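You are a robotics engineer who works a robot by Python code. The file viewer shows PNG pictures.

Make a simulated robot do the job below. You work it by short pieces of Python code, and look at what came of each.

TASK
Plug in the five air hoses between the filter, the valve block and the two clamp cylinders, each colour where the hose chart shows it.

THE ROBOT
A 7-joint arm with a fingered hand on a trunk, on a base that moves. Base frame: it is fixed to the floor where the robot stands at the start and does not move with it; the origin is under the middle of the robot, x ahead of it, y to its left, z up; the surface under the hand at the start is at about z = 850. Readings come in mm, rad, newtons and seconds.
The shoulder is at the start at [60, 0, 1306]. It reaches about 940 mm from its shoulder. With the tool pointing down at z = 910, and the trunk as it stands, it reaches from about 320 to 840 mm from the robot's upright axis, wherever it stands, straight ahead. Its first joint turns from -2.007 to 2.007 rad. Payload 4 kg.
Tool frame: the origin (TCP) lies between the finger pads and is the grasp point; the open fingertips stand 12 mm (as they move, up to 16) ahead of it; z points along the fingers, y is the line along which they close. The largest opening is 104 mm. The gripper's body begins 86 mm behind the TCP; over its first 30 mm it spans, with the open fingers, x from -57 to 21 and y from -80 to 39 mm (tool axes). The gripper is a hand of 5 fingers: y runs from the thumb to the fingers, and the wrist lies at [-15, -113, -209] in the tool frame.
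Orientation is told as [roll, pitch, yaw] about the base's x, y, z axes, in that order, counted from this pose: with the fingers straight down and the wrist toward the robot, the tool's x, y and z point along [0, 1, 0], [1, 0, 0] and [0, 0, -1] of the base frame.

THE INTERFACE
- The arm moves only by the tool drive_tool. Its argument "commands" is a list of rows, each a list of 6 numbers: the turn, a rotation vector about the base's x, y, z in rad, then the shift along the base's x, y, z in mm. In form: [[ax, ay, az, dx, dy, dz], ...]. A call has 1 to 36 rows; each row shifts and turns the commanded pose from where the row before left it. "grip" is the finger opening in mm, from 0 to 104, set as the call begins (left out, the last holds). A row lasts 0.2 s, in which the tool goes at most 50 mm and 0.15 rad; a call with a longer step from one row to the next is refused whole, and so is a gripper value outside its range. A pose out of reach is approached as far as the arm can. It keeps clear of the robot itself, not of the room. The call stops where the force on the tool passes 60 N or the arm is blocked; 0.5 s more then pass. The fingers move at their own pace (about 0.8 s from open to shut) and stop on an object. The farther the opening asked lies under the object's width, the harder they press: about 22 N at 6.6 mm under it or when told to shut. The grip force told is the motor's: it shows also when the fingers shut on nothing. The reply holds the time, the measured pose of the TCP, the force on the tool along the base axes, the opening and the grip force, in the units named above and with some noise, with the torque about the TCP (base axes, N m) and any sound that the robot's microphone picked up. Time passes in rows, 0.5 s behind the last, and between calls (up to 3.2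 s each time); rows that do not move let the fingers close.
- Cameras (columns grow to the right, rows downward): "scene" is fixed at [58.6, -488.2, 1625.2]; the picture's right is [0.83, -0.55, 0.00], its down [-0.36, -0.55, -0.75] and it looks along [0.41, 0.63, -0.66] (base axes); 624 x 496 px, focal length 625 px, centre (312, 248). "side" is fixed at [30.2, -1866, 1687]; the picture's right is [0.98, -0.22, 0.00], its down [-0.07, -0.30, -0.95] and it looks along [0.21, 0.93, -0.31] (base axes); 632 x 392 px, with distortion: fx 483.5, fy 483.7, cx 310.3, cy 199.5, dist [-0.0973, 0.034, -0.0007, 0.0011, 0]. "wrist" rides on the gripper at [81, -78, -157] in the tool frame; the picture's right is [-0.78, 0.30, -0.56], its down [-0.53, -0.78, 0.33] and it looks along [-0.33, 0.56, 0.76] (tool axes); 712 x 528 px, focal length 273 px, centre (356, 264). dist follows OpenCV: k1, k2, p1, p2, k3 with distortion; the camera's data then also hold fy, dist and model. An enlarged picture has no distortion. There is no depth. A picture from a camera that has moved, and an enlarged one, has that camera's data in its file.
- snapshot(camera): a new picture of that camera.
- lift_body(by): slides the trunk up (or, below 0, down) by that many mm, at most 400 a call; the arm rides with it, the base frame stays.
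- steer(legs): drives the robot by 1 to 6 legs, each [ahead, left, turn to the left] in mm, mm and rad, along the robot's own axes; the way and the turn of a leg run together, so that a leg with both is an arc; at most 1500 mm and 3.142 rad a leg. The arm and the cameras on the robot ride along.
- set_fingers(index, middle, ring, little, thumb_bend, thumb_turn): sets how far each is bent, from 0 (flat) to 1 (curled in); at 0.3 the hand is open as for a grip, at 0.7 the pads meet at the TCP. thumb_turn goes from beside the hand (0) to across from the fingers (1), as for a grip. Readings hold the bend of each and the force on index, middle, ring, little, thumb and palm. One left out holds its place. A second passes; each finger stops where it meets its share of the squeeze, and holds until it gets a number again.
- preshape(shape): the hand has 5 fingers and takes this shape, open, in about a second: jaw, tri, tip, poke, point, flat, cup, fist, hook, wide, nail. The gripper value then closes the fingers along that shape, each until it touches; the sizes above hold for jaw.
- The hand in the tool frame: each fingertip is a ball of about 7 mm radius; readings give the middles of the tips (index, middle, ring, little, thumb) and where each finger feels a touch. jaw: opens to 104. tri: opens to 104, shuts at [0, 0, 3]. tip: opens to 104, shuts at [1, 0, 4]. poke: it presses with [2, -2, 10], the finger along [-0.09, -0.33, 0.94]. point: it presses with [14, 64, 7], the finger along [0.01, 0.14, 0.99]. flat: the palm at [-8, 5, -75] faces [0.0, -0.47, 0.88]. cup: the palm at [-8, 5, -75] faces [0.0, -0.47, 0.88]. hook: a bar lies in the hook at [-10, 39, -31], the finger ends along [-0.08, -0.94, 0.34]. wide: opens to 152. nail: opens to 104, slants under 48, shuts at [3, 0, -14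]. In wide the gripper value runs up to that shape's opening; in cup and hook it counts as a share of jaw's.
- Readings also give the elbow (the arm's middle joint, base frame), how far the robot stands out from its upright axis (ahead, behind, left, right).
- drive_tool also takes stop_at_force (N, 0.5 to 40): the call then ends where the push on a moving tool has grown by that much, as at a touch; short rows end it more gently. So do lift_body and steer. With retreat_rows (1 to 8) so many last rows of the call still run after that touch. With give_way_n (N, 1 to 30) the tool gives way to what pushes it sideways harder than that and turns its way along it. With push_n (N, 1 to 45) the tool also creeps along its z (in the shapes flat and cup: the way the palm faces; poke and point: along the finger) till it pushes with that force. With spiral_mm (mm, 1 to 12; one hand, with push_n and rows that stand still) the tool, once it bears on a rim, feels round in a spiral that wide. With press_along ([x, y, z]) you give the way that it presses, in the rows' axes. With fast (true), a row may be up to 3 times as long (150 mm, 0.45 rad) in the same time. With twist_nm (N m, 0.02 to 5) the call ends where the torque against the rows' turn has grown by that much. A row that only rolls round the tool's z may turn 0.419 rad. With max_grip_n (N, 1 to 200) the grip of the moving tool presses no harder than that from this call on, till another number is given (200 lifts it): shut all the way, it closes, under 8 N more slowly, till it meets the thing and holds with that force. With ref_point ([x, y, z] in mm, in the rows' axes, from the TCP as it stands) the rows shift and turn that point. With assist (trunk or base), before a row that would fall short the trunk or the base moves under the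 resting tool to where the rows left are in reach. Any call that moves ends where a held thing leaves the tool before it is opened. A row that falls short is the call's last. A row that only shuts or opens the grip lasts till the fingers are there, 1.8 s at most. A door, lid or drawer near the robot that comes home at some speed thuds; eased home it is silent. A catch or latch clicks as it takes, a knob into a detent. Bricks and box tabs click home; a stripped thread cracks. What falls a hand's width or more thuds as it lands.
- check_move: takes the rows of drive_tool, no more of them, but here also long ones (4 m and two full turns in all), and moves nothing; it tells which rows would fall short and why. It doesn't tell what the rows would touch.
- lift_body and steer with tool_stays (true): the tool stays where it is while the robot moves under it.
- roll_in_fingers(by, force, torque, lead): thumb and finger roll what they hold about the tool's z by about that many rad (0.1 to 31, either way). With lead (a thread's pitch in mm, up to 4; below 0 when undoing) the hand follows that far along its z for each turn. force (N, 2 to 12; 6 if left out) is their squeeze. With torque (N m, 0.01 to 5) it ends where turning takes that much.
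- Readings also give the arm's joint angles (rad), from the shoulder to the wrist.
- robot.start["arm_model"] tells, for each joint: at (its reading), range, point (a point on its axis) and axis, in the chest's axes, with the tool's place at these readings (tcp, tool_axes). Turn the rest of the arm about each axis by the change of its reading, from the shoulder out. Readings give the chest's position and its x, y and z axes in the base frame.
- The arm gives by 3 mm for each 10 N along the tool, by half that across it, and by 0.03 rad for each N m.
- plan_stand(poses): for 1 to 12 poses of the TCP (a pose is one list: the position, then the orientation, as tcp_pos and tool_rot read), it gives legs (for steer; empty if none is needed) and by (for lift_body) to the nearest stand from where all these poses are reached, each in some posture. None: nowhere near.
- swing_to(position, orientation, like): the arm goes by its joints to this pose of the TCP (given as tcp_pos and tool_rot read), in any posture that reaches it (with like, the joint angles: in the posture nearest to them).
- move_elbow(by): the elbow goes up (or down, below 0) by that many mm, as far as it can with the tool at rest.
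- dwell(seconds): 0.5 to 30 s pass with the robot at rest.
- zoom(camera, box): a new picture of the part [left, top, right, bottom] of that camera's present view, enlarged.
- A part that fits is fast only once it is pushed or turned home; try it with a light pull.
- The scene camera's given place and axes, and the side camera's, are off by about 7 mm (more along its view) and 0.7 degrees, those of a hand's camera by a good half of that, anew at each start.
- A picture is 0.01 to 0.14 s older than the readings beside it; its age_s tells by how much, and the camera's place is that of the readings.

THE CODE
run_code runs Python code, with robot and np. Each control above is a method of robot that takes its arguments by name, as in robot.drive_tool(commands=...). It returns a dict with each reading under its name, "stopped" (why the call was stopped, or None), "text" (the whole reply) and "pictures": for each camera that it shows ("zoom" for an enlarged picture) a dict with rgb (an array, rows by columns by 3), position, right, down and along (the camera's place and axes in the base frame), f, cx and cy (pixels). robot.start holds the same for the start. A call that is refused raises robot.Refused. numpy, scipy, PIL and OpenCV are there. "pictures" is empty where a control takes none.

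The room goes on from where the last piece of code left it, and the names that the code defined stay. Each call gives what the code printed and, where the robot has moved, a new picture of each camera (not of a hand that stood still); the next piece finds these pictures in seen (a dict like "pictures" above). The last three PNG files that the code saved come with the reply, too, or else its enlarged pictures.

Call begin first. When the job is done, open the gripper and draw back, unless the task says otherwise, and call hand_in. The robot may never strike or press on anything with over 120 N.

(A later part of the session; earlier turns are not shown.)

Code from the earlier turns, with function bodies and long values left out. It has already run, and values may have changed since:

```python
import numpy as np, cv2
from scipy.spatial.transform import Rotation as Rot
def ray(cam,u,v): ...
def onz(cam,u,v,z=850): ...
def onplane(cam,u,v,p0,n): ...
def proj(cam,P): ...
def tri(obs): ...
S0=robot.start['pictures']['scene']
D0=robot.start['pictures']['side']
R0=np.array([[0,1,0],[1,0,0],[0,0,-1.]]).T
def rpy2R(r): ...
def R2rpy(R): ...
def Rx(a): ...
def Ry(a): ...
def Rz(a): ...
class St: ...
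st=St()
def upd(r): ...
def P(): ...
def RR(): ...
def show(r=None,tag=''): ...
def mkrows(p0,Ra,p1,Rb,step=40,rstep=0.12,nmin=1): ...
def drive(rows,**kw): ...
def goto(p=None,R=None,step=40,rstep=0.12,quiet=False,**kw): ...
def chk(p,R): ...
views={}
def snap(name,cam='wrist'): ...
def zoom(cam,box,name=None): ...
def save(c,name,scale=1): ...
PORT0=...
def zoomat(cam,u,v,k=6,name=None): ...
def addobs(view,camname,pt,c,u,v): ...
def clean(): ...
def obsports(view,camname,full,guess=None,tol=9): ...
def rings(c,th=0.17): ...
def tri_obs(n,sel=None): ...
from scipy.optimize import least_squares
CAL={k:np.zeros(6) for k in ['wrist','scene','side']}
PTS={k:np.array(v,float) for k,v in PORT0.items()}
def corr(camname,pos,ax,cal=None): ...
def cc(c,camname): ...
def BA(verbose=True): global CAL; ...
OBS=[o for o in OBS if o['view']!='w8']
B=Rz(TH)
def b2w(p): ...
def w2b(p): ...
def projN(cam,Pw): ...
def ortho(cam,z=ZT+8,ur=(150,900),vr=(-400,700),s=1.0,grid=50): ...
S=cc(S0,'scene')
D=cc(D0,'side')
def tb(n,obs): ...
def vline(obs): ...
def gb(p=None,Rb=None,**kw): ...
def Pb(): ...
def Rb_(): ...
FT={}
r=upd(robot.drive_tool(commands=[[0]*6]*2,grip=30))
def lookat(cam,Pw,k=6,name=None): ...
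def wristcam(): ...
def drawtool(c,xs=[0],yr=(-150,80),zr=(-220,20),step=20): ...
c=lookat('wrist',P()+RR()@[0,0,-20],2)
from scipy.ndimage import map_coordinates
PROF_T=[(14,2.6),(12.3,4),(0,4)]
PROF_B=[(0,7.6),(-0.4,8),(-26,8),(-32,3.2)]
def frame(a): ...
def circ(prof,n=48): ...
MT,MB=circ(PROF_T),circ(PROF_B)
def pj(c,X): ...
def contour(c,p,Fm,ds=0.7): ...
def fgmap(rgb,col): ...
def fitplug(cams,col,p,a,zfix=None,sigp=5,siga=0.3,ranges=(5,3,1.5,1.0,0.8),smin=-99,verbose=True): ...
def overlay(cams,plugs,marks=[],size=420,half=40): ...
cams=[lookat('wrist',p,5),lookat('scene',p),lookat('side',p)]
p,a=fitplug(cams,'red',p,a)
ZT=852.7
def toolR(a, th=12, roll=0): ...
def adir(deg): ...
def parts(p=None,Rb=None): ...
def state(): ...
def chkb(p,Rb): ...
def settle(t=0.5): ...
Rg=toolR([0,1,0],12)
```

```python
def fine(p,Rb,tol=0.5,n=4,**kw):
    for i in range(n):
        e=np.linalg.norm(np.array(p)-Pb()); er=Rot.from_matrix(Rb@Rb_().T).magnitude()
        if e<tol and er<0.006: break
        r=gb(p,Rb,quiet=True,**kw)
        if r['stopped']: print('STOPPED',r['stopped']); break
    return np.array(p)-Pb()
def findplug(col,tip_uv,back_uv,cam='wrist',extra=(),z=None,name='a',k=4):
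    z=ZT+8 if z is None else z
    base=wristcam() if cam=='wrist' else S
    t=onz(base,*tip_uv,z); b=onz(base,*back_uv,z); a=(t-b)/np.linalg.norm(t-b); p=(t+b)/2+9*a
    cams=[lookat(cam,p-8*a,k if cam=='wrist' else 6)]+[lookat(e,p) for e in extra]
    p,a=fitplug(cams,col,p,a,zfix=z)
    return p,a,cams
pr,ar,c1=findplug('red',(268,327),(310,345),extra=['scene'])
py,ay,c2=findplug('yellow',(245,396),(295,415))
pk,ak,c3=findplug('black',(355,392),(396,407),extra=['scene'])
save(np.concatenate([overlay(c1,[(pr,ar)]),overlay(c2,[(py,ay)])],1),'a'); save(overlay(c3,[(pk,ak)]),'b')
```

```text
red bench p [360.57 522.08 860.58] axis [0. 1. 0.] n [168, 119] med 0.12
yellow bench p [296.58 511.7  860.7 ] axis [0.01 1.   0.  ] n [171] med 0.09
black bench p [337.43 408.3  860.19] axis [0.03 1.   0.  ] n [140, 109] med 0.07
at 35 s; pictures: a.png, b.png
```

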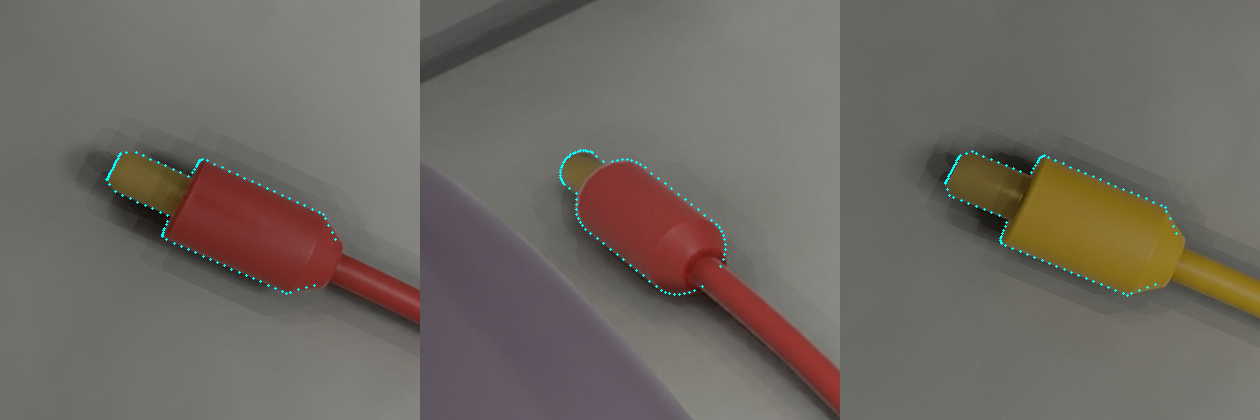

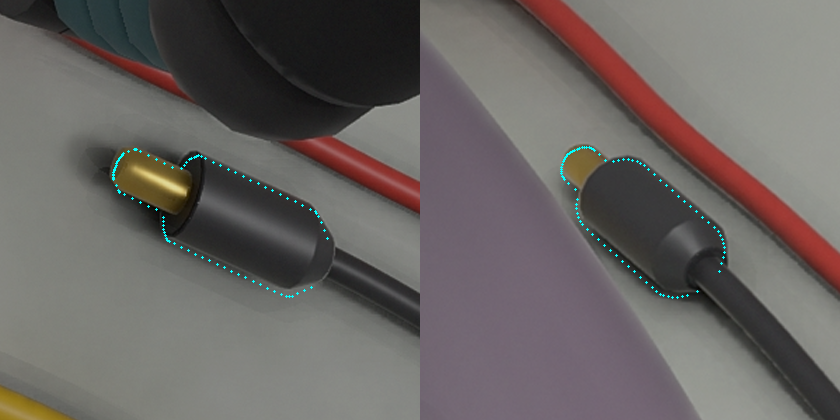

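```python
pb=w2b(pr); ab=w2b(ar); ab[2]=0; ab/=np.linalg.norm(ab)
Rg=toolR(ab,12); g=pb-18*ab
gb([g[0],g[1],890],Rg,step=25,grip=34); print(fine([g[0],g[1],885],Rg)); state()
cams=[lookat('wrist',pr-8*ar,4)]
pr2,ar2=fitplug(cams,'red',pr,ar,zfix=ZT+8)
tips=[P()+RR()@t for t in np.array(st.r['fingertips'])[[0,1,4]]]
save(overlay(cams+[lookat('scene',pr)],[(pr2,ar2)],tips,size=600,half=55),'a')
```

```text
t 36.2 p [249.6, 567.6, 889.1] rot [0.212, 0.005, 0.212] F [0.0, -0.1, -0.2] w 34.1 g 0.0 stop None
[ 0.24 -2.52 -0.1 ]
tcp b [360.3 506.6 885.1] q [-0.925, 1.468, 0.703, 1.382, -2.047, 0.99, 2.531] elbow [ 320.  213. 1343.] {'wrist': array([ 248.,  448., 1087.]), 'cam': array([ 284.,  553., 1056.])} F [-0.6 -0.2 -0.2] w 34.1 0.0
red bench p [358.56 522.76 860.69] axis [0.01 1.   0.  ] n [166] med 0.1
at 39 s; pictures: scene, wrist, side, a.png
```

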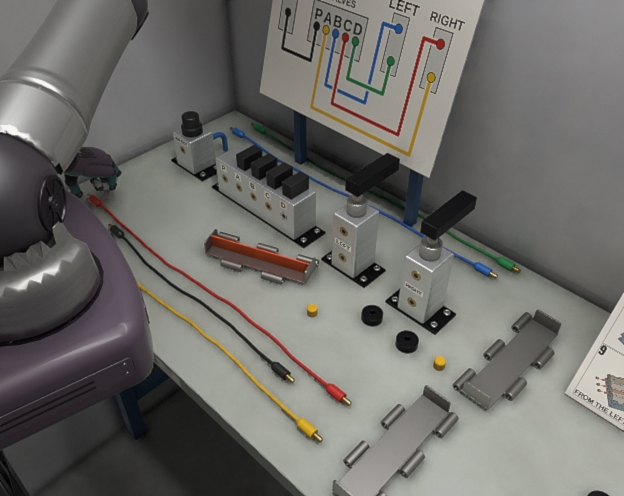

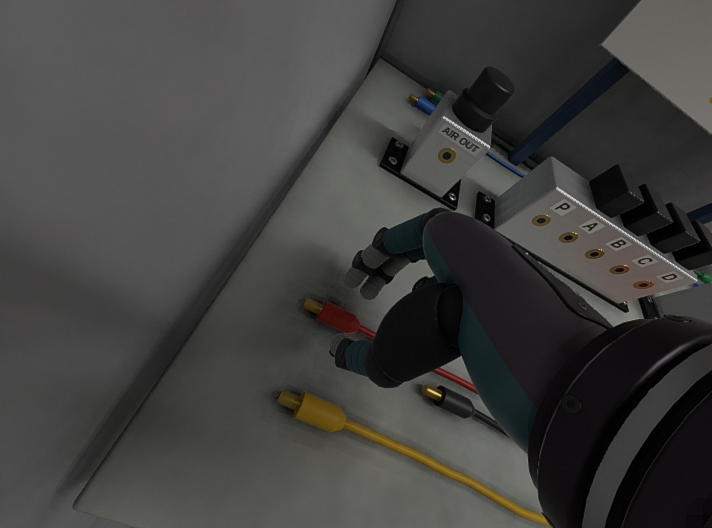

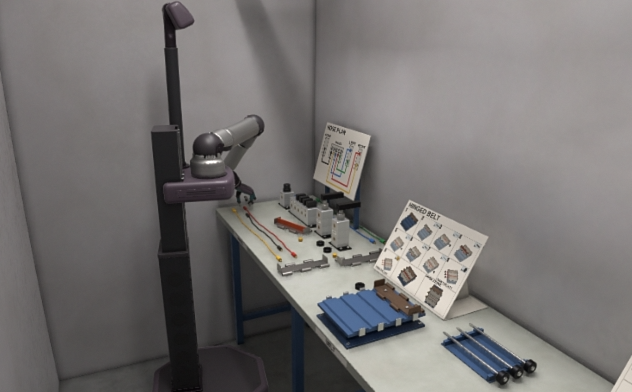

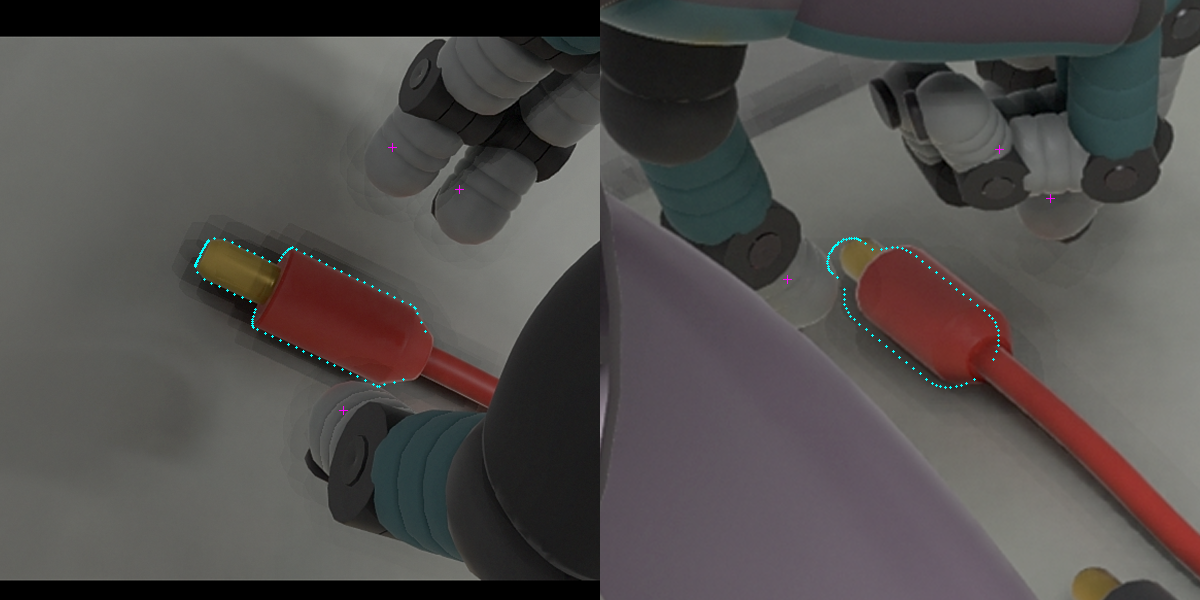

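```python
def calview(name,tol=6):
    settle(0.6); c=wristcam(); obsports(name,'wrist',c,tol=tol)
def recal(verbose=True):
    global S,D
    BA(verbose); S=cc(S0,'scene'); D=cc(D0,'side')
    for n in PORT0: PORT0[n]=PTS[n]
calview('w9'); recal()
for i in range(3):
    r=settle(); print(Pb())
for d in [[0,-2.5,0],[0,-1,0],[0,1,0],[0,1,0],[0,1,0],[0,1,0],[0,-1,0],[0,-1,0],[0,-1,0]]:
    upd(robot.drive_tool(commands=[list(np.r_[0,0,0,b2w(d)])])); a=Pb(); settle(); print(d,a,Pb())
save(np.zeros((8,8,3),np.uint8),'blank')
```

```text
F 2.2 [ 94.  109.9] | P 2.5 [ 68.5 115.5] | A 2.5 [ 63.2 118.2] | B 2.6 [ 58.7 121.4] | C 2.6 [ 55.1 124.1] | D 3.2 [ 51.5 126.5] | 
wrist [ 0.85  2.29 -3.33] [-0.03  0.02 -0.26]
scene [-0.95  0.51 -7.1 ] [-0.7   0.27  0.17]
side [-3.71 -1.76  5.22] [-0.01  0.42 -0.28]
w4 [-0.11  0.32  0.09] [ 0.    0.01 -0.05]
w5 [-0.12 -0.2   0.02] [-0.11  0.04 -0.06]
w6 [ 0.11  0.05 -0.26] [0.04 0.05 0.09]
w7 [ 0.01  0.14 -0.04] [0.07 0.   0.05]
w8 [ 0.03 -0.17  0.04] [-0.02 -0.02 -0.01]
w9 [ 0.1  -0.14  0.13] [-0.01 -0.07 -0.01]
rms 0.04542466603050931 cost 7.010362401273554 []
F [443.88 574.62 908.15]
P [472.19 441.53 903.37]
A [480.9  400.49 903.47]
B [489.61 359.43 903.57]
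C [498.35 318.35 903.62]
D [507.08 277.36 903.71]
LT [537.37 134.71 953.7 ]
LB [537.41 134.78 893.88]
RT [568.47 -11.66 953.95]
RB [568.55 -11.63 894.03]
[360.32 506.7  885.2 ]
[360.32 506.7  885.2 ]
[360.32 506.7  885.2 ]
[0, -2.5, 0] [360.61 501.83 886.2 ] [360.71 501.81 886.2 ]
[0, -1, 0] [360.64 501.52 885.2 ] [360.82 501.38 885.3 ]
[0, 1, 0] [360.12 503.37 884.1 ] [360.02 503.39 884.1 ]
[0, 1, 0] [360.46 504.01 885.3 ] [360.38 504.13 885.2 ]
[0, 1, 0] [360.38 504.13 885.3 ] [360.06 505.02 884.1 ]
[0, 1, 0] [360.06 505.02 884.1 ] [360.16 505.   884.1 ]
[0, -1, 0] [358.4  505.37 884.5 ] [358.28 505.29 884.3 ]
[0, -1, 0] [358.28 505.29 884.4 ] [358.4  505.37 884.4 ]
[0, -1, 0] [358.82 503.03 884.4 ] [358.92 503.01 884.4 ]
at 49 s; pictures: scene, wrist, side, blank.png
```

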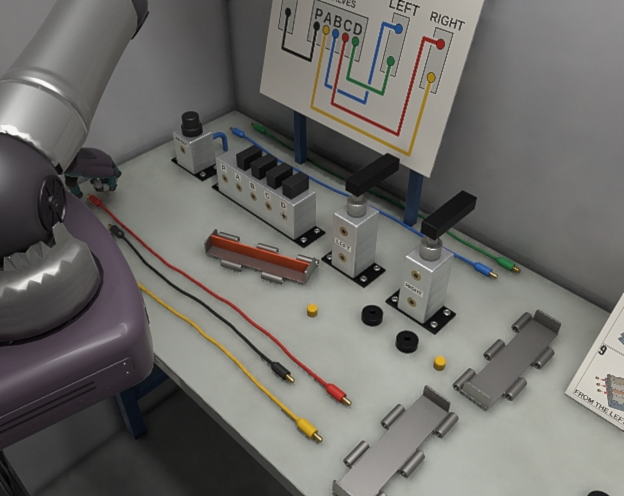

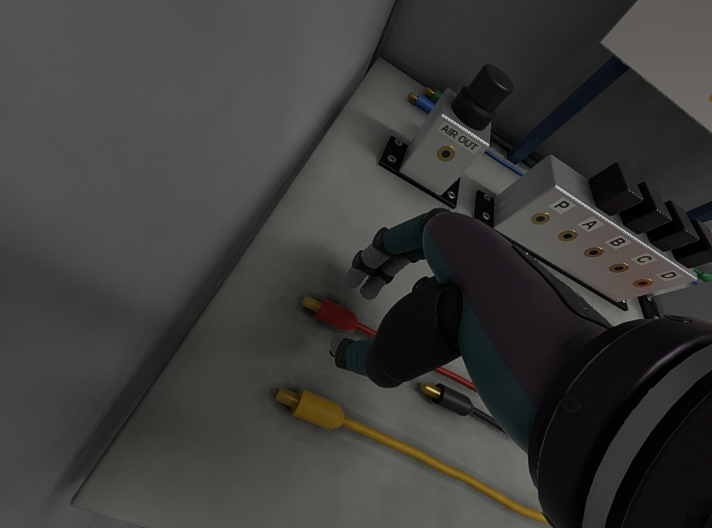

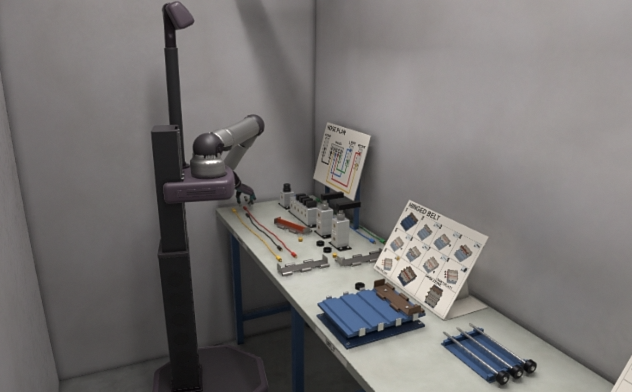

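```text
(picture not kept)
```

```python
def rel(d,n=1,rv=(0,0,0),**kw):
    row=list(map(float,np.r_[b2w(rv)/n,b2w(d)/n])); return drive([row]*n,**kw)
cams=[lookat('wrist',pr-8*ar,4),lookat('scene',pr)]
pr,ar=fitplug(cams,'red',pr,ar)
pb=w2b(pr); g=pb-18*ab
rel([g[0]-Pb()[0],g[1]-Pb()[1],-10],2); print(Pb())
r=rel([0,0,-18],12,stop_at_force=3); show(); state(); print(r['finger forces']); print(r['text'][:600])
cams=[lookat('wrist',pr-8*ar,4)]
pr2,ar2=fitplug(cams,'red',pr,ar,zfix=pr[2])
def tips(): return [P()+RR()@t for t in np.array(st.r['fingertips'])[[0,1,4]]]
save(overlay(cams+[lookat('scene',pr)],[(pr2,ar2)],tips(),size=600,half=55),'a')
```

```text
red bench p [359.59 522.31 860.58] axis [-0.01  1.    0.02] n [166, 122] med 0.13
[359.29 504.77 874.4 ]
 t 52.6 p [246.8, 568.6, 864.5] rot [0.216, 0.006, 0.206] F [-1.0, 1.0, 0.4] w 35.2 g 0.1 stop stopped in row 10: the force on the tool changed by as much as was asked; the commanded pose now lies on the row's line, as far along as the tool got
tcp b [360.2 504.5 864.5] q [-0.939, 1.51, 0.681, 1.347, -2.068, 0.972, 2.55] elbow [ 317.  220. 1325.] {'wrist': array([ 248.,  446., 1066.]), 'cam': array([ 283.,  550., 1036.])} F [-0.8  1.2  0.4] w 35.2 0.1
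[0.1, 1.1, 0.0, 0.0, 0.0, 0.1]
t: 52.6
tcp_pos: [246.8, 568.6, 864.5]
tool_rot: [0.216, 0.006, 0.206]
force: [-1.0, 1.0, 0.4]
ft_torque: [0.0, -0.02, 0.04]
width: 35.2
grip_force: 0.1
shape: tri
bend: [0.57, 0.57, 0.95, 0.96, 0.56, 1.0]
finger forces: [0.1, 1.1, 0.0, 0.0, 0.0, 0.1]
fingertips: [[8.0, 23.4, 4.6], [-8.8, 24.3, 4.5], [-25.3, -7.1, -54.9], [-36.6, -7.5, -61.9], [0.2, -24.2, 2.7]]
touch: [-, [-12.1, 21.9, 11.7], -, -, -]
joint angles: [-0.939, 1.51, 0.681, 1.347, -2.068, 0.972, 2.55]
elbow: [263.8, 281.4, 1325.2]
joints allow a turn about the tool's z of: [1.745, -0.873]
trunk travel left (down, up): [-886.0, 10
red bench p [358.53 522.08 860.58] axis [0. 1. 0.] n [166] med 0.13
at 53 s; pictures: scene, wrist, side, a.png
```

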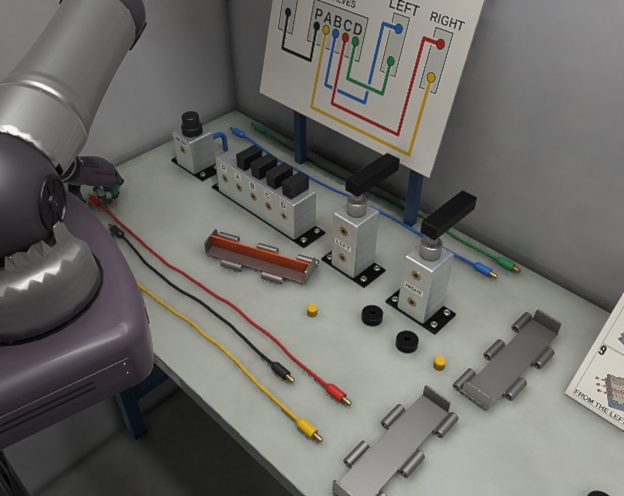

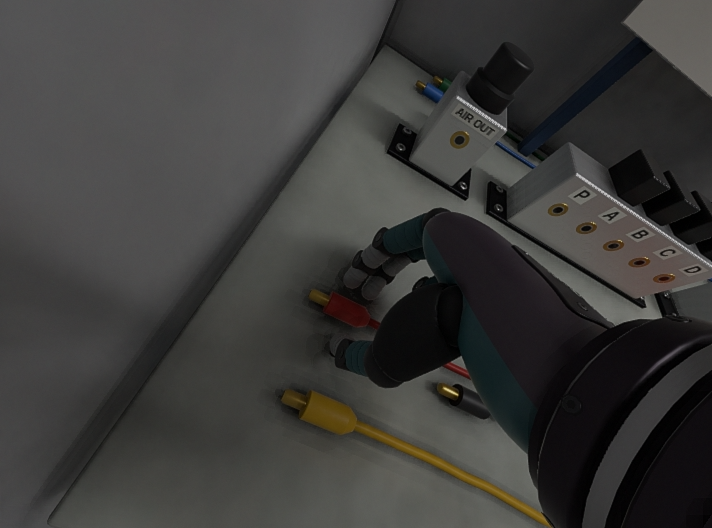

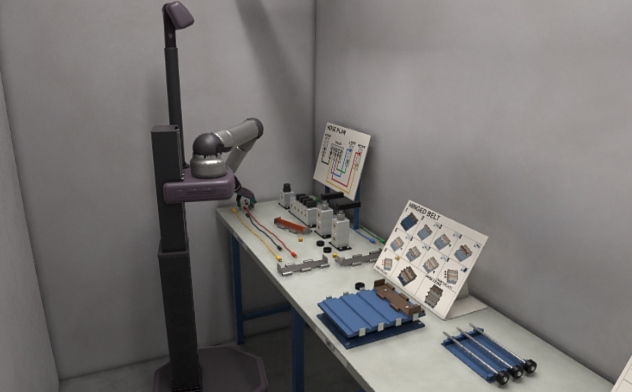

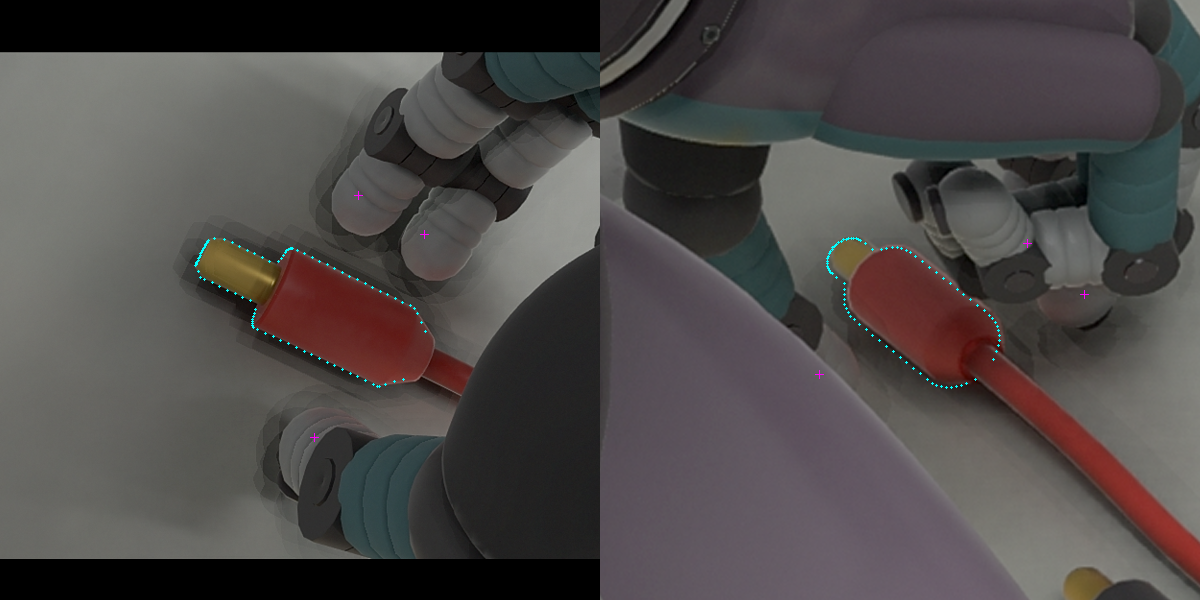

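```python
def grip(g,n=3,**kw):
    r=upd(robot.drive_tool(commands=[[0.]*6]*n,grip=g,**kw)); return r
def hand():
    r=st.r; print('w',r['width'],'g',r['grip_force'],'ff',r['finger forces'],'tips',[r['fingertips'][i] for i in (0,1,4)],'touch',r.get('touch'),[l for l in r['text'].split('\n') if 'sound' in l or 'hear' in l])
rel([-0.5,0,0.7]); 
grip(20); hand()
grip(0,5); hand(); state()
r=rel([0,0,30],5); hand(); state(); print(r['stopped'])
settle()
ph=pr+[0,0,30]
cams=[lookat('wrist',ph-8*ar,4),lookat('scene',ph),lookat('side',ph)]
ph,ah=fitplug(cams[:2],'red',ph,ar)
print('in tool',RR().T@(ph-P()),RR().T@ah)
save(overlay(cams,[(ph,ah)],tips(),size=450,half=45),'a')
```

```text
w 18.6 g 0.0 ff [0.0, 0.1, 0.0, 0.1, 0.1, 0.1] tips [[8.1, 16.2, 4.8], [-9.0, 16.3, 3.8], [-0.1, -17.9, 3.0]] touch None []
w 9.3 g 22.4 ff [9.0, 12.1, 0.0, 0.1, 20.3, 0.0] tips [[8.9, 12.3, 4.2], [-8.2, 12.9, 4.4], [0.2, -11.1, 3.3]] touch [[8.2, 6.5, 4.8], [-6.3, 8.5, 4.9], None, None, [-0.5, -6.7, 3.3]] []
tcp b [359.5 503.8 865.1] q [-0.937, 1.508, 0.682, 1.351, -2.07, 0.974, 2.552] elbow [ 321.  218. 1327.] {'wrist': array([ 247.,  446., 1067.]), 'cam': array([ 283.,  550., 1036.])} F [-0.3 -0.1  0.9] w 9.3 22.4
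w 9.3 g 21.4 ff [8.8, 12.0, 0.0, 0.0, 19.9, 0.0] tips [[9.1, 11.0, 3.9], [-8.2, 12.9, 4.4], [0.2, -11.1, 3.3]] touch [[8.2, 6.7, 5.5], [-6.1, 9.1, 4.8], None, None, [0.1, -7.3, 4.5]] []
tcp b [361.3 503.5 894.1] q [-0.922, 1.438, 0.7, 1.405, -2.03, 0.99, 2.529] elbow [ 323.  212. 1351.] {'wrist': array([ 249.,  445., 1096.]), 'cam': array([ 285.,  550., 1065.])} F [-0.1 -0.4 -0.1] w 9.3 21.4
None
red bench p [359.16 522.77 889.74] axis [-0.05  1.   -0.  ] n [139, 62] med 0.17
in tool [17.64 -2.25  8.43] [ 0.98 -0.05  0.21]
at 58 s; pictures: scene, wrist, side, a.png
```

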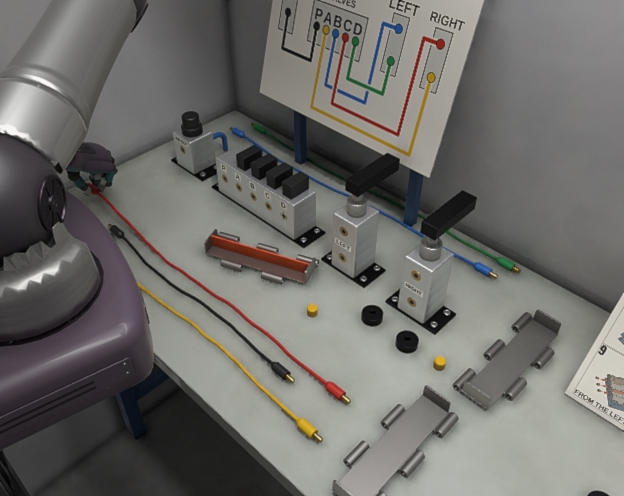

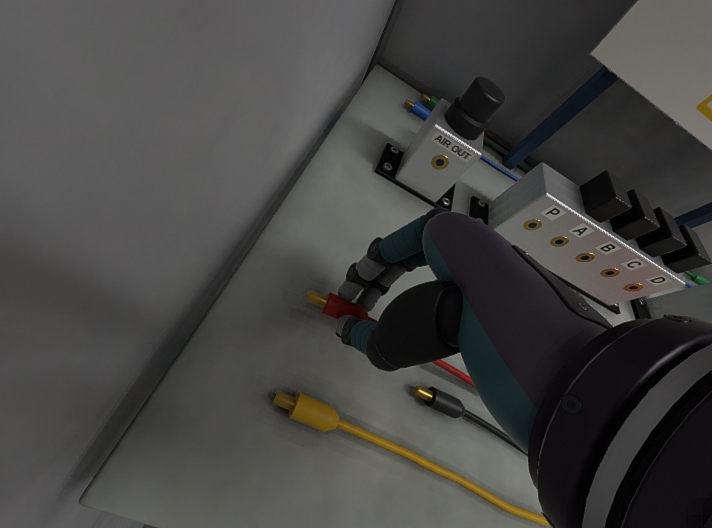

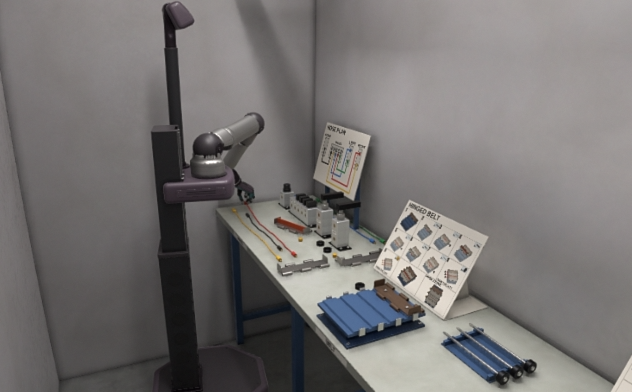

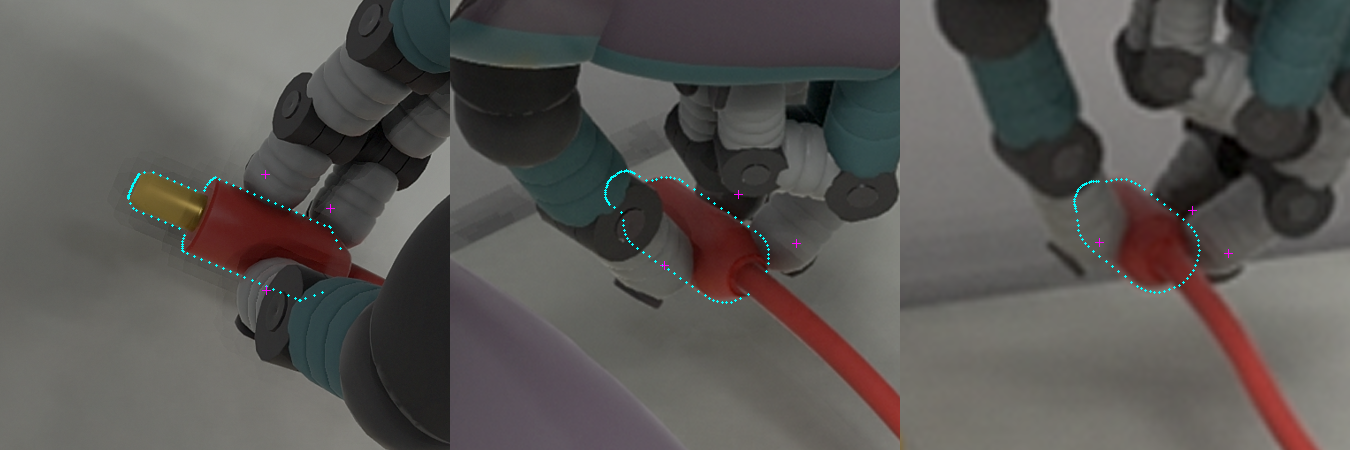

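```python
HP=RR().T@(ph-P()); HA=RR().T@ah
print(chkb([390,430,1000],toolR(adir(60),12)))
gb([370,480,960],toolR(adir(90),12),step=20)
gb([410,400,1000],toolR(adir(45),12),step=20,rstep=0.1); state()
print(chkb([450,280,1000],toolR(adir(0),12)))
gb([450,280,1000],toolR(adir(0),12),step=20,rstep=0.1); state(); hand()
```

```text
every row is in reach
 t 59.3 p [261.0, 548.0, 960.1] rot [0.214, -0.005, 0.206] F [0.1, -0.7, -0.9] w 9.3 g 22.6 stop None
 t 61.4 p [316.1, 475.8, 998.5] rot [0.202, -0.003, -0.571] F [-0.2, 0.1, -1.2] w 8.6 g 22.6 stop None
tcp b [408.5 399.3 998.5] q [-0.796, 1.225, 0.794, 1.496, -1.559, 1.389, 2.826] elbow [ 334.  171. 1424.] {'wrist': array([ 288.,  439., 1200.]), 'cam': array([ 387.,  489., 1168.])} F [-0.2  0.1 -1.2] w 8.6 22.6
every row is in reach
 t 64.2 p [380.9, 366.3, 1003.5] rot [0.21, 0.005, -1.359] F [0.2, 0.2, -0.1] w 8.4 g 21.9 stop None
tcp b [ 449.   278.6 1003.5] q [-0.935, 1.066, 0.237, 1.424, -0.787, 1.251, 3.012] elbow [ 290.  192. 1476.] {'wrist': array([ 391.,  391., 1205.]), 'cam': array([ 495.,  356., 1174.])} F [ 0.2  0.2 -0.1] w 8.4 21.9
w 8.4 g 21.9 ff [7.5, 10.2, 0.0, 0.1, 18.1, 0.1] tips [[7.9, 11.8, 2.5], [-8.3, 11.8, 4.1], [0.2, -11.1, 3.3]] touch [[8.5, 7.2, 6.4], [-6.5, 7.9, 5.2], None, None, [-0.3, -6.6, 3.2]] []
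at 64 s; pictures: scene, wrist, side
```

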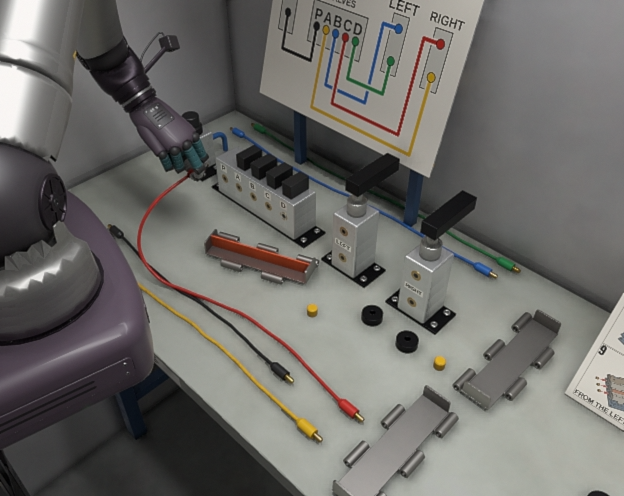

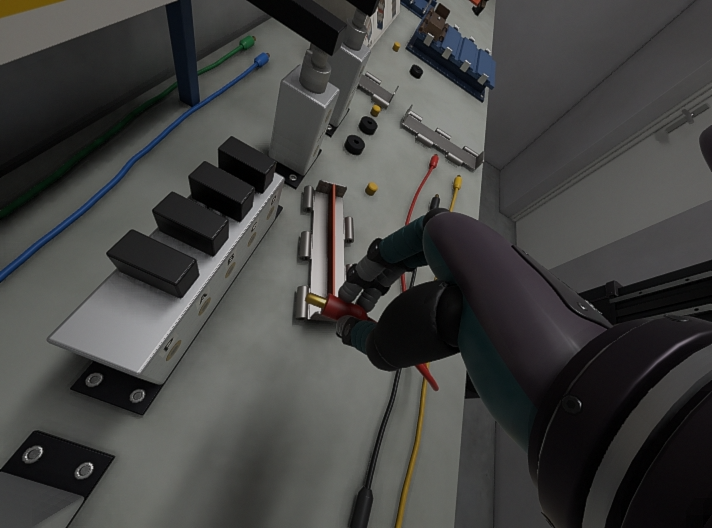

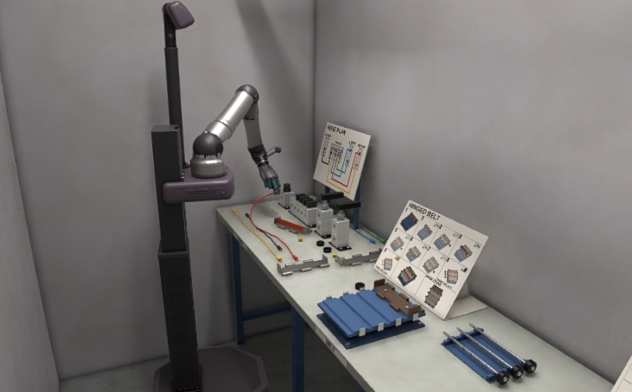

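```python
AM=robot.start['arm_model']; Q0=np.array(AM['at']); QR=np.array(AM['range']); APT=np.array(AM['point']); AAX=np.array(AM['axis']); AAX/=np.linalg.norm(AAX,axis=1)[:,None]
def fk(q,chest=None):
    cp,cR=chest or (np.array(st.r['chest position']),np.array(st.r['chest axes']).T)
    Rm=np.eye(3); t=np.zeros(3); pts=[];axs=[]
    for i in range(7):
        p=Rm@APT[i]+t; a=Rm@AAX[i]; pts.append(cR@p+cp); axs.append(cR@a)
        Ri=Rot.from_rotvec(a*(q[i]-Q0[i])).as_matrix(); Rm=Ri@Rm; t=Ri@(t-p)+p
    return cR@(Rm@np.array(AM['tcp'])+t)+cp, cR@Rm@np.array(AM['tool_axes']).T, np.array(pts),np.array(axs)
def ik(pb,Rb,q,chest=None,it=60,null=0.0):
    p=b2w(pb);R=B@Rb;q=np.array(q,float)
    for k in range(it):
        pp,Rr,pts,axs=fk(q,chest); e=np.r_[(p-pp)/300,Rot.from_matrix(R@Rr.T).as_rotvec()]
        if np.linalg.norm(e)<1e-4 and not null: break
        J=np.r_[np.cross(axs,pp-pts).T/300,axs.T]; Jp=J.T@np.linalg.inv(J@J.T+1e-3*np.eye(6)); dq=Jp@e
        if null and k<it-10:
            mid=QR.mean(1);h=(QR[:,1]-QR[:,0])/2; g=-((q-mid)/h)**5/h; dq+=null*(np.eye(7)-Jp@J)@g
        dq*=min(1,0.3/np.abs(dq).max()); q=np.clip(q+dq,QR[:,0],QR[:,1])
    return q,np.linalg.norm(e)
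def postures(pb,Rb,chest=None,n=24):
    rng=np.random.default_rng(0); out=[]
    for i in range(n):
        q=np.r_[rng.uniform(-1.2,1.2),rng.uniform(0.3,1.4),rng.uniform(-1,1),rng.uniform(1,2.2),rng.uniform(-2.5,2.5),rng.uniform(-1.5,1.5),rng.uniform(-2.5,2.5)]
        q,e=ik(pb,Rb,q,chest,it=70,null=1.0)
        if e<2e-3 and not any(np.abs(q-o).max()<0.5 for o in out): out.append(q)
    for q in out: print('  q',q,'elbow',w2b(fk(q,chest)[2][3]).round(0),'margin',np.minimum(q-QR[:,0],QR[:,1]-q).min().round(2))
    return out
p_,R_,pts,_=fk(st.r['joint angles']); print(p_-P(),Rot.from_matrix(R_@RR().T).as_rotvec())
def held(col,use=('wrist','scene','side'),name='a',smin=-99,sigp=3,siga=0.15,marks=[],**kw):
    global HP,HA
    p=P()+RR()@HP; a=RR()@HA
    allc={'wrist':lookat('wrist',p-3*a,5),'scene':lookat('scene',p),'side':lookat('side',p)}
    p,a=fitplug([allc[k] for k in use],col,p,a,sigp=sigp,siga=siga,smin=smin,**kw)
    HP=RR().T@(p-P()); HA=RR().T@a; print('in tool',HP,HA.round(3))
    if name: save(overlay(list(allc.values()),[(p,a)],marks,size=450,half=40),name)
    return w2b(p),w2b(a)
settle(); held('red',use=('wrist','side')); hand()
print('C'); postures([537,207,905],toolR([1,0,0],12))
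print(chkb([500,207,910],toolR([1,0,0],12)))
```

```text
[-1.13 -0.37 -1.08] [-0.  0. -0.]
red bench p [468.57 281.24 996.99] axis [ 1.    0.07 -0.03] n [122, 83] med 0.05
in tool [17.48 -3.17  9.48] [ 0.97 -0.07  0.23]
w 8.4 g 21.6 ff [7.0, 10.0, 0.1, 0.0, 16.2, 0.1] tips [[7.9, 9.9, 3.2], [-8.1, 11.9, 3.5], [0.2, -11.1, 3.3]] touch [[7.3, 5.7, 5.8], [-6.5, 7.6, 5.3], None, None, [0.1, -7.0, 4.5]] []
C
  q [-1.41  1.6  -0.97  1.24  0.56  0.98  2.12] elbow [ 185.  316. 1297.] margin 0.54
  q [-1.53  1.87 -1.38  1.24 -2.04 -1.2  -1.25] elbow [ 142.  313. 1201.] margin 0.43
  q [-0.55  1.4   0.55  1.24  1.86 -1.32 -0.11] elbow [ 384.  105. 1365.] margin 0.69
every row is in reach
at 67 s; pictures: scene, wrist, side, a.png
```

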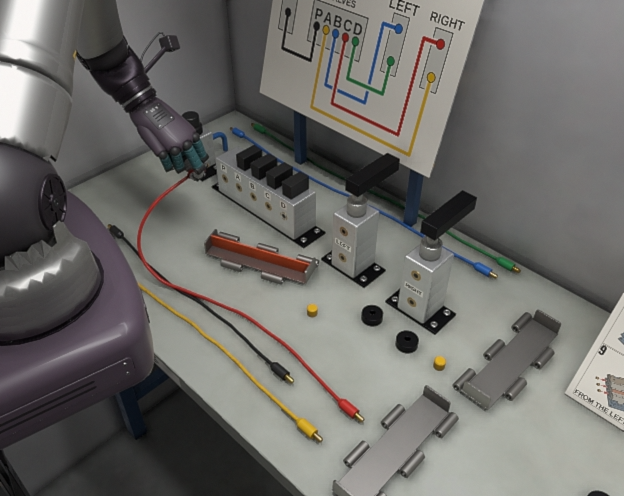

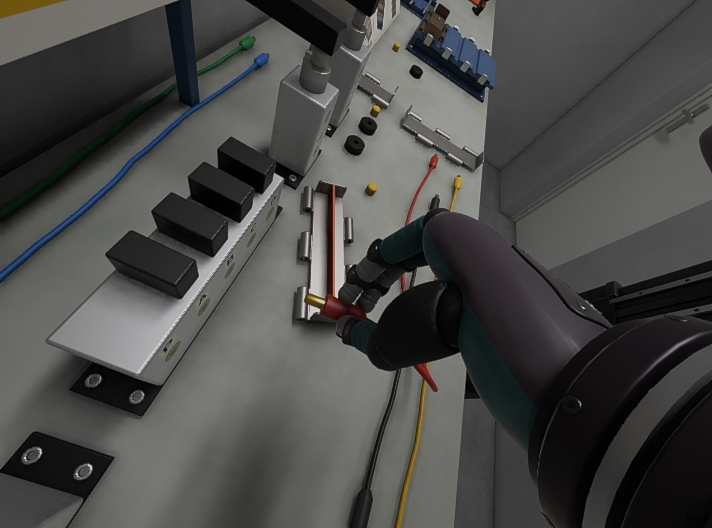

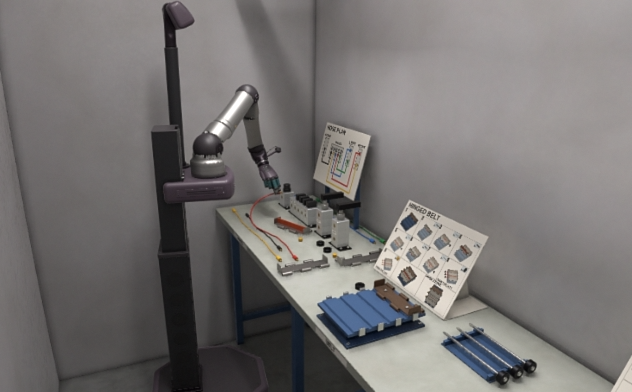

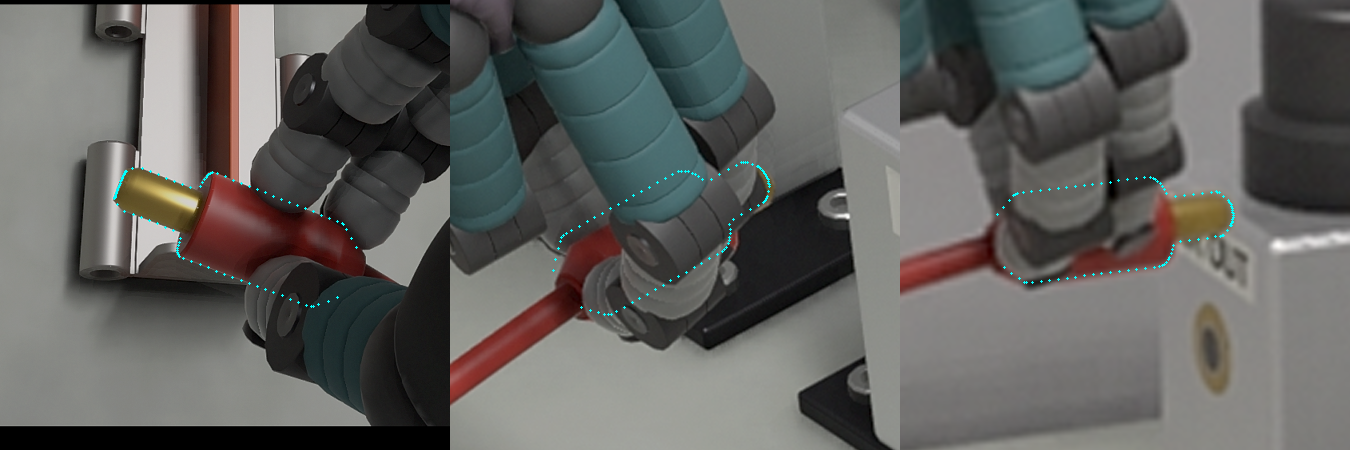

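```python
ZPRI=dict(F=905,P=900,A=900,B=900,C=900,D=900,LT=950,RT=950,LB=890,RB=890)
import inspect
def BA(verbose=True,zs=3.0):
    global CAL
    names=[n for n in PTS if sum(o['pt']==n for o in OBS)>=2]
    vs=sorted({o['view'] for o in OBS if o['cam']=='wrist'})
    obs=[o for o in OBS if o['pt'] in names]
    x0=np.r_[CAL['wrist'],CAL['scene'],CAL['side'],np.concatenate([PTS[n] for n in names]),np.zeros(6*len(vs))]
    ci=np.array([['wrist','scene','side'].index(o['cam']) for o in obs]); vi=np.array([vs.index(o['view']) if o['cam']=='wrist' else len(vs) for o in obs]); pi=np.array([names.index(o['pt']) for o in obs])
    POS=np.array([o['pos'] for o in obs]);AX=np.array([o['ax'] for o in obs]);XY=np.array([o['xy'] for o in obs]);k=18+3*len(names)
    zp=np.array([ZPRI[n] for n in names])
    def res(x,raw=False):
        cal=x[:18].reshape(3,6);pts=x[18:k].reshape(-1,3);vv=np.r_[x[k:].reshape(-1,6),np.zeros((1,6))]
        p=POS+np.einsum('nij,nj->ni',AX,cal[ci,:3])+vv[vi,:3]; a=Rot.from_rotvec(vv[:,3:]).as_matrix()[vi]@AX@Rot.from_rotvec(cal[:,3:]).as_matrix()[ci]
        q=np.einsum('nji,nj->ni',a,pts[pi]-p); e=q[:,:2]-XY*q[:,2:]
        if raw: return e
        return np.concatenate([e.ravel()/0.12,cal[0,:3]/3,cal[0,3:]/0.006,(cal[1:,:3]/[6,6,12]).ravel(),cal[1:,3:].ravel()/0.012,vv[:-1,:3].ravel()/0.6,vv[:-1,3:].ravel()/0.002,(pts[:,2]-zp)/zs,(pts[:,2]-zp-(pts[:,2]-zp).mean())/0.3])
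    s=least_squares(res,x0,x_scale='jac',loss='soft_l1',f_scale=2); x=s.x
    CAL=dict(wrist=x[:6].copy(),scene=x[6:12].copy(),side=x[12:18].copy())
    for i,n in enumerate(names): PTS[n]=x[18+3*i:21+3*i].copy()
    e=res(x,True)
    if verbose:
        for kk,v in CAL.items(): print(kk,v[:3],np.degrees(v[3:]))
        for kk,v in zip(vs,x[k:].reshape(-1,6)): print(kk,v[:3],np.degrees(v[3:]))
        print('rms',np.sqrt((e**2).mean()),'cost',s.cost,[(o['view'],o['pt'],np.round(y,1)) for o,y in zip(obs,e) if np.linalg.norm(y)>0.5])
        for n in names: print(n,w2b(PTS[n]))
calview('w10',tol=4)
def port(n): return w2b(PTS[n])
def pose_for(n,gap,roll=0,dv=0,dz=0,th=None):
    # tool pose that puts the held plug's front face 14+gap mm before the port, axis along +u
    R=toolR([1,0,0],12,roll); a=R@HA; ax=np.cross(a,[1,0,0]); R=Rot.from_rotvec(ax/np.linalg.norm(ax)*np.arcsin(np.linalg.norm(ax))).as_matrix()@R
    return port(n)+[-14-gap,dv,dz]-R@HP,R
p,R=pose_for('C',40); gb(p+[0,0,45],R,step=20); state()
calview('w11',tol=4); recal()
held('red',use=('wrist','side'))
```

```text
P 2.9 [ 30.6 152.7] | A 2.5 [ 27.1 127.1] | B 2.1 [ 23.6 110.8] | C 1.9 [20.1 99.8] | D 1.6 [17.1 91.6] | LT none
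LB none
RT none
RB none

 t 69.5 p [417.3, 314.1, 963.7] rot [0.233, -0.007, -1.422] F [0.3, 0.4, -0.2] w 0.0 g 16.6 stop stopped in row 5: the held thing left the tool; the commanded pose is now the measured one
tcp b [473.7 220.  963.7] q [-0.92, 1.114, 0.089, 1.468, -0.756, 1.103, 3.014] elbow [ 297.  190. 1460.] {'wrist': array([ 418.,  338., 1163.]), 'cam': array([ 521.,  296., 1135.])} F [ 0.4  0.3 -0.2] w 0.0 16.6
P 3.0 [ 26.  252.9] | A 2.3 [ 22.2 191.3] | B 2.0 [ 18.2 154. ] | C none
D none
LT none
LB none
RT none
RB none

wrist [-0.72  2.04 -0.06] [-0.03 -0.01 -0.22]
scene [-0.63  1.31 -5.07] [-0.7   0.29  0.23]
side [-4.79  1.6   2.43] [ 0.02  0.48 -0.26]
w10 [-0.05 -0.25 -0.35] [0.02 0.03 0.02]
w11 [ 0.11  0.09 -0.49] [ 0.01 -0.01 -0.04]
w4 [-0.43  0.9   0.08] [-0.03  0.07 -0.08]
w5 [-0.59 -0.12  0.43] [-0.06  0.04 -0.02]
w6 [ 0.3  -0.04 -0.48] [0.01 0.03 0.07]
w7 [-0.05  0.33 -0.16] [0.08 0.03 0.05]
w8 [ 0.29 -0.5   0.17] [-0.   -0.06  0.  ]
w9 [ 0.44 -0.27  0.53] [ 0.03 -0.13  0.  ]
rms 0.03155938098735222 cost 12.671375592532865 []
F [556.06 470.14 905.61]
P [555.9  334.14 900.65]
A [555.87 292.14 900.66]
B [555.82 250.15 900.71]
C [555.77 208.15 900.7 ]
D [555.73 166.2  900.73]
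LT [555.54  20.3  950.62]
LB [555.58  20.37 890.73]
RT [ 555.34 -129.44  950.7 ]
RB [ 555.42 -129.42  890.72]
numpy/_core/fromnumeric.py:3860: RuntimeWarning: Mean of empty slice.
  return _methods._mean(a, axis=axis, dtype=dtype,
numpy/_core/_methods.py:144: RuntimeWarning: invalid value encountered in scalar divide
  ret = ret.dtype.type(ret / rcount)
red bench p [493.14 221.81 958.79] axis [ 1.    0.01 -0.01] n [] med nan
in tool [17.48 -3.17  9.48] [ 0.97 -0.07  0.23]
at 70 s; pictures: scene, wrist, side, a.png
```

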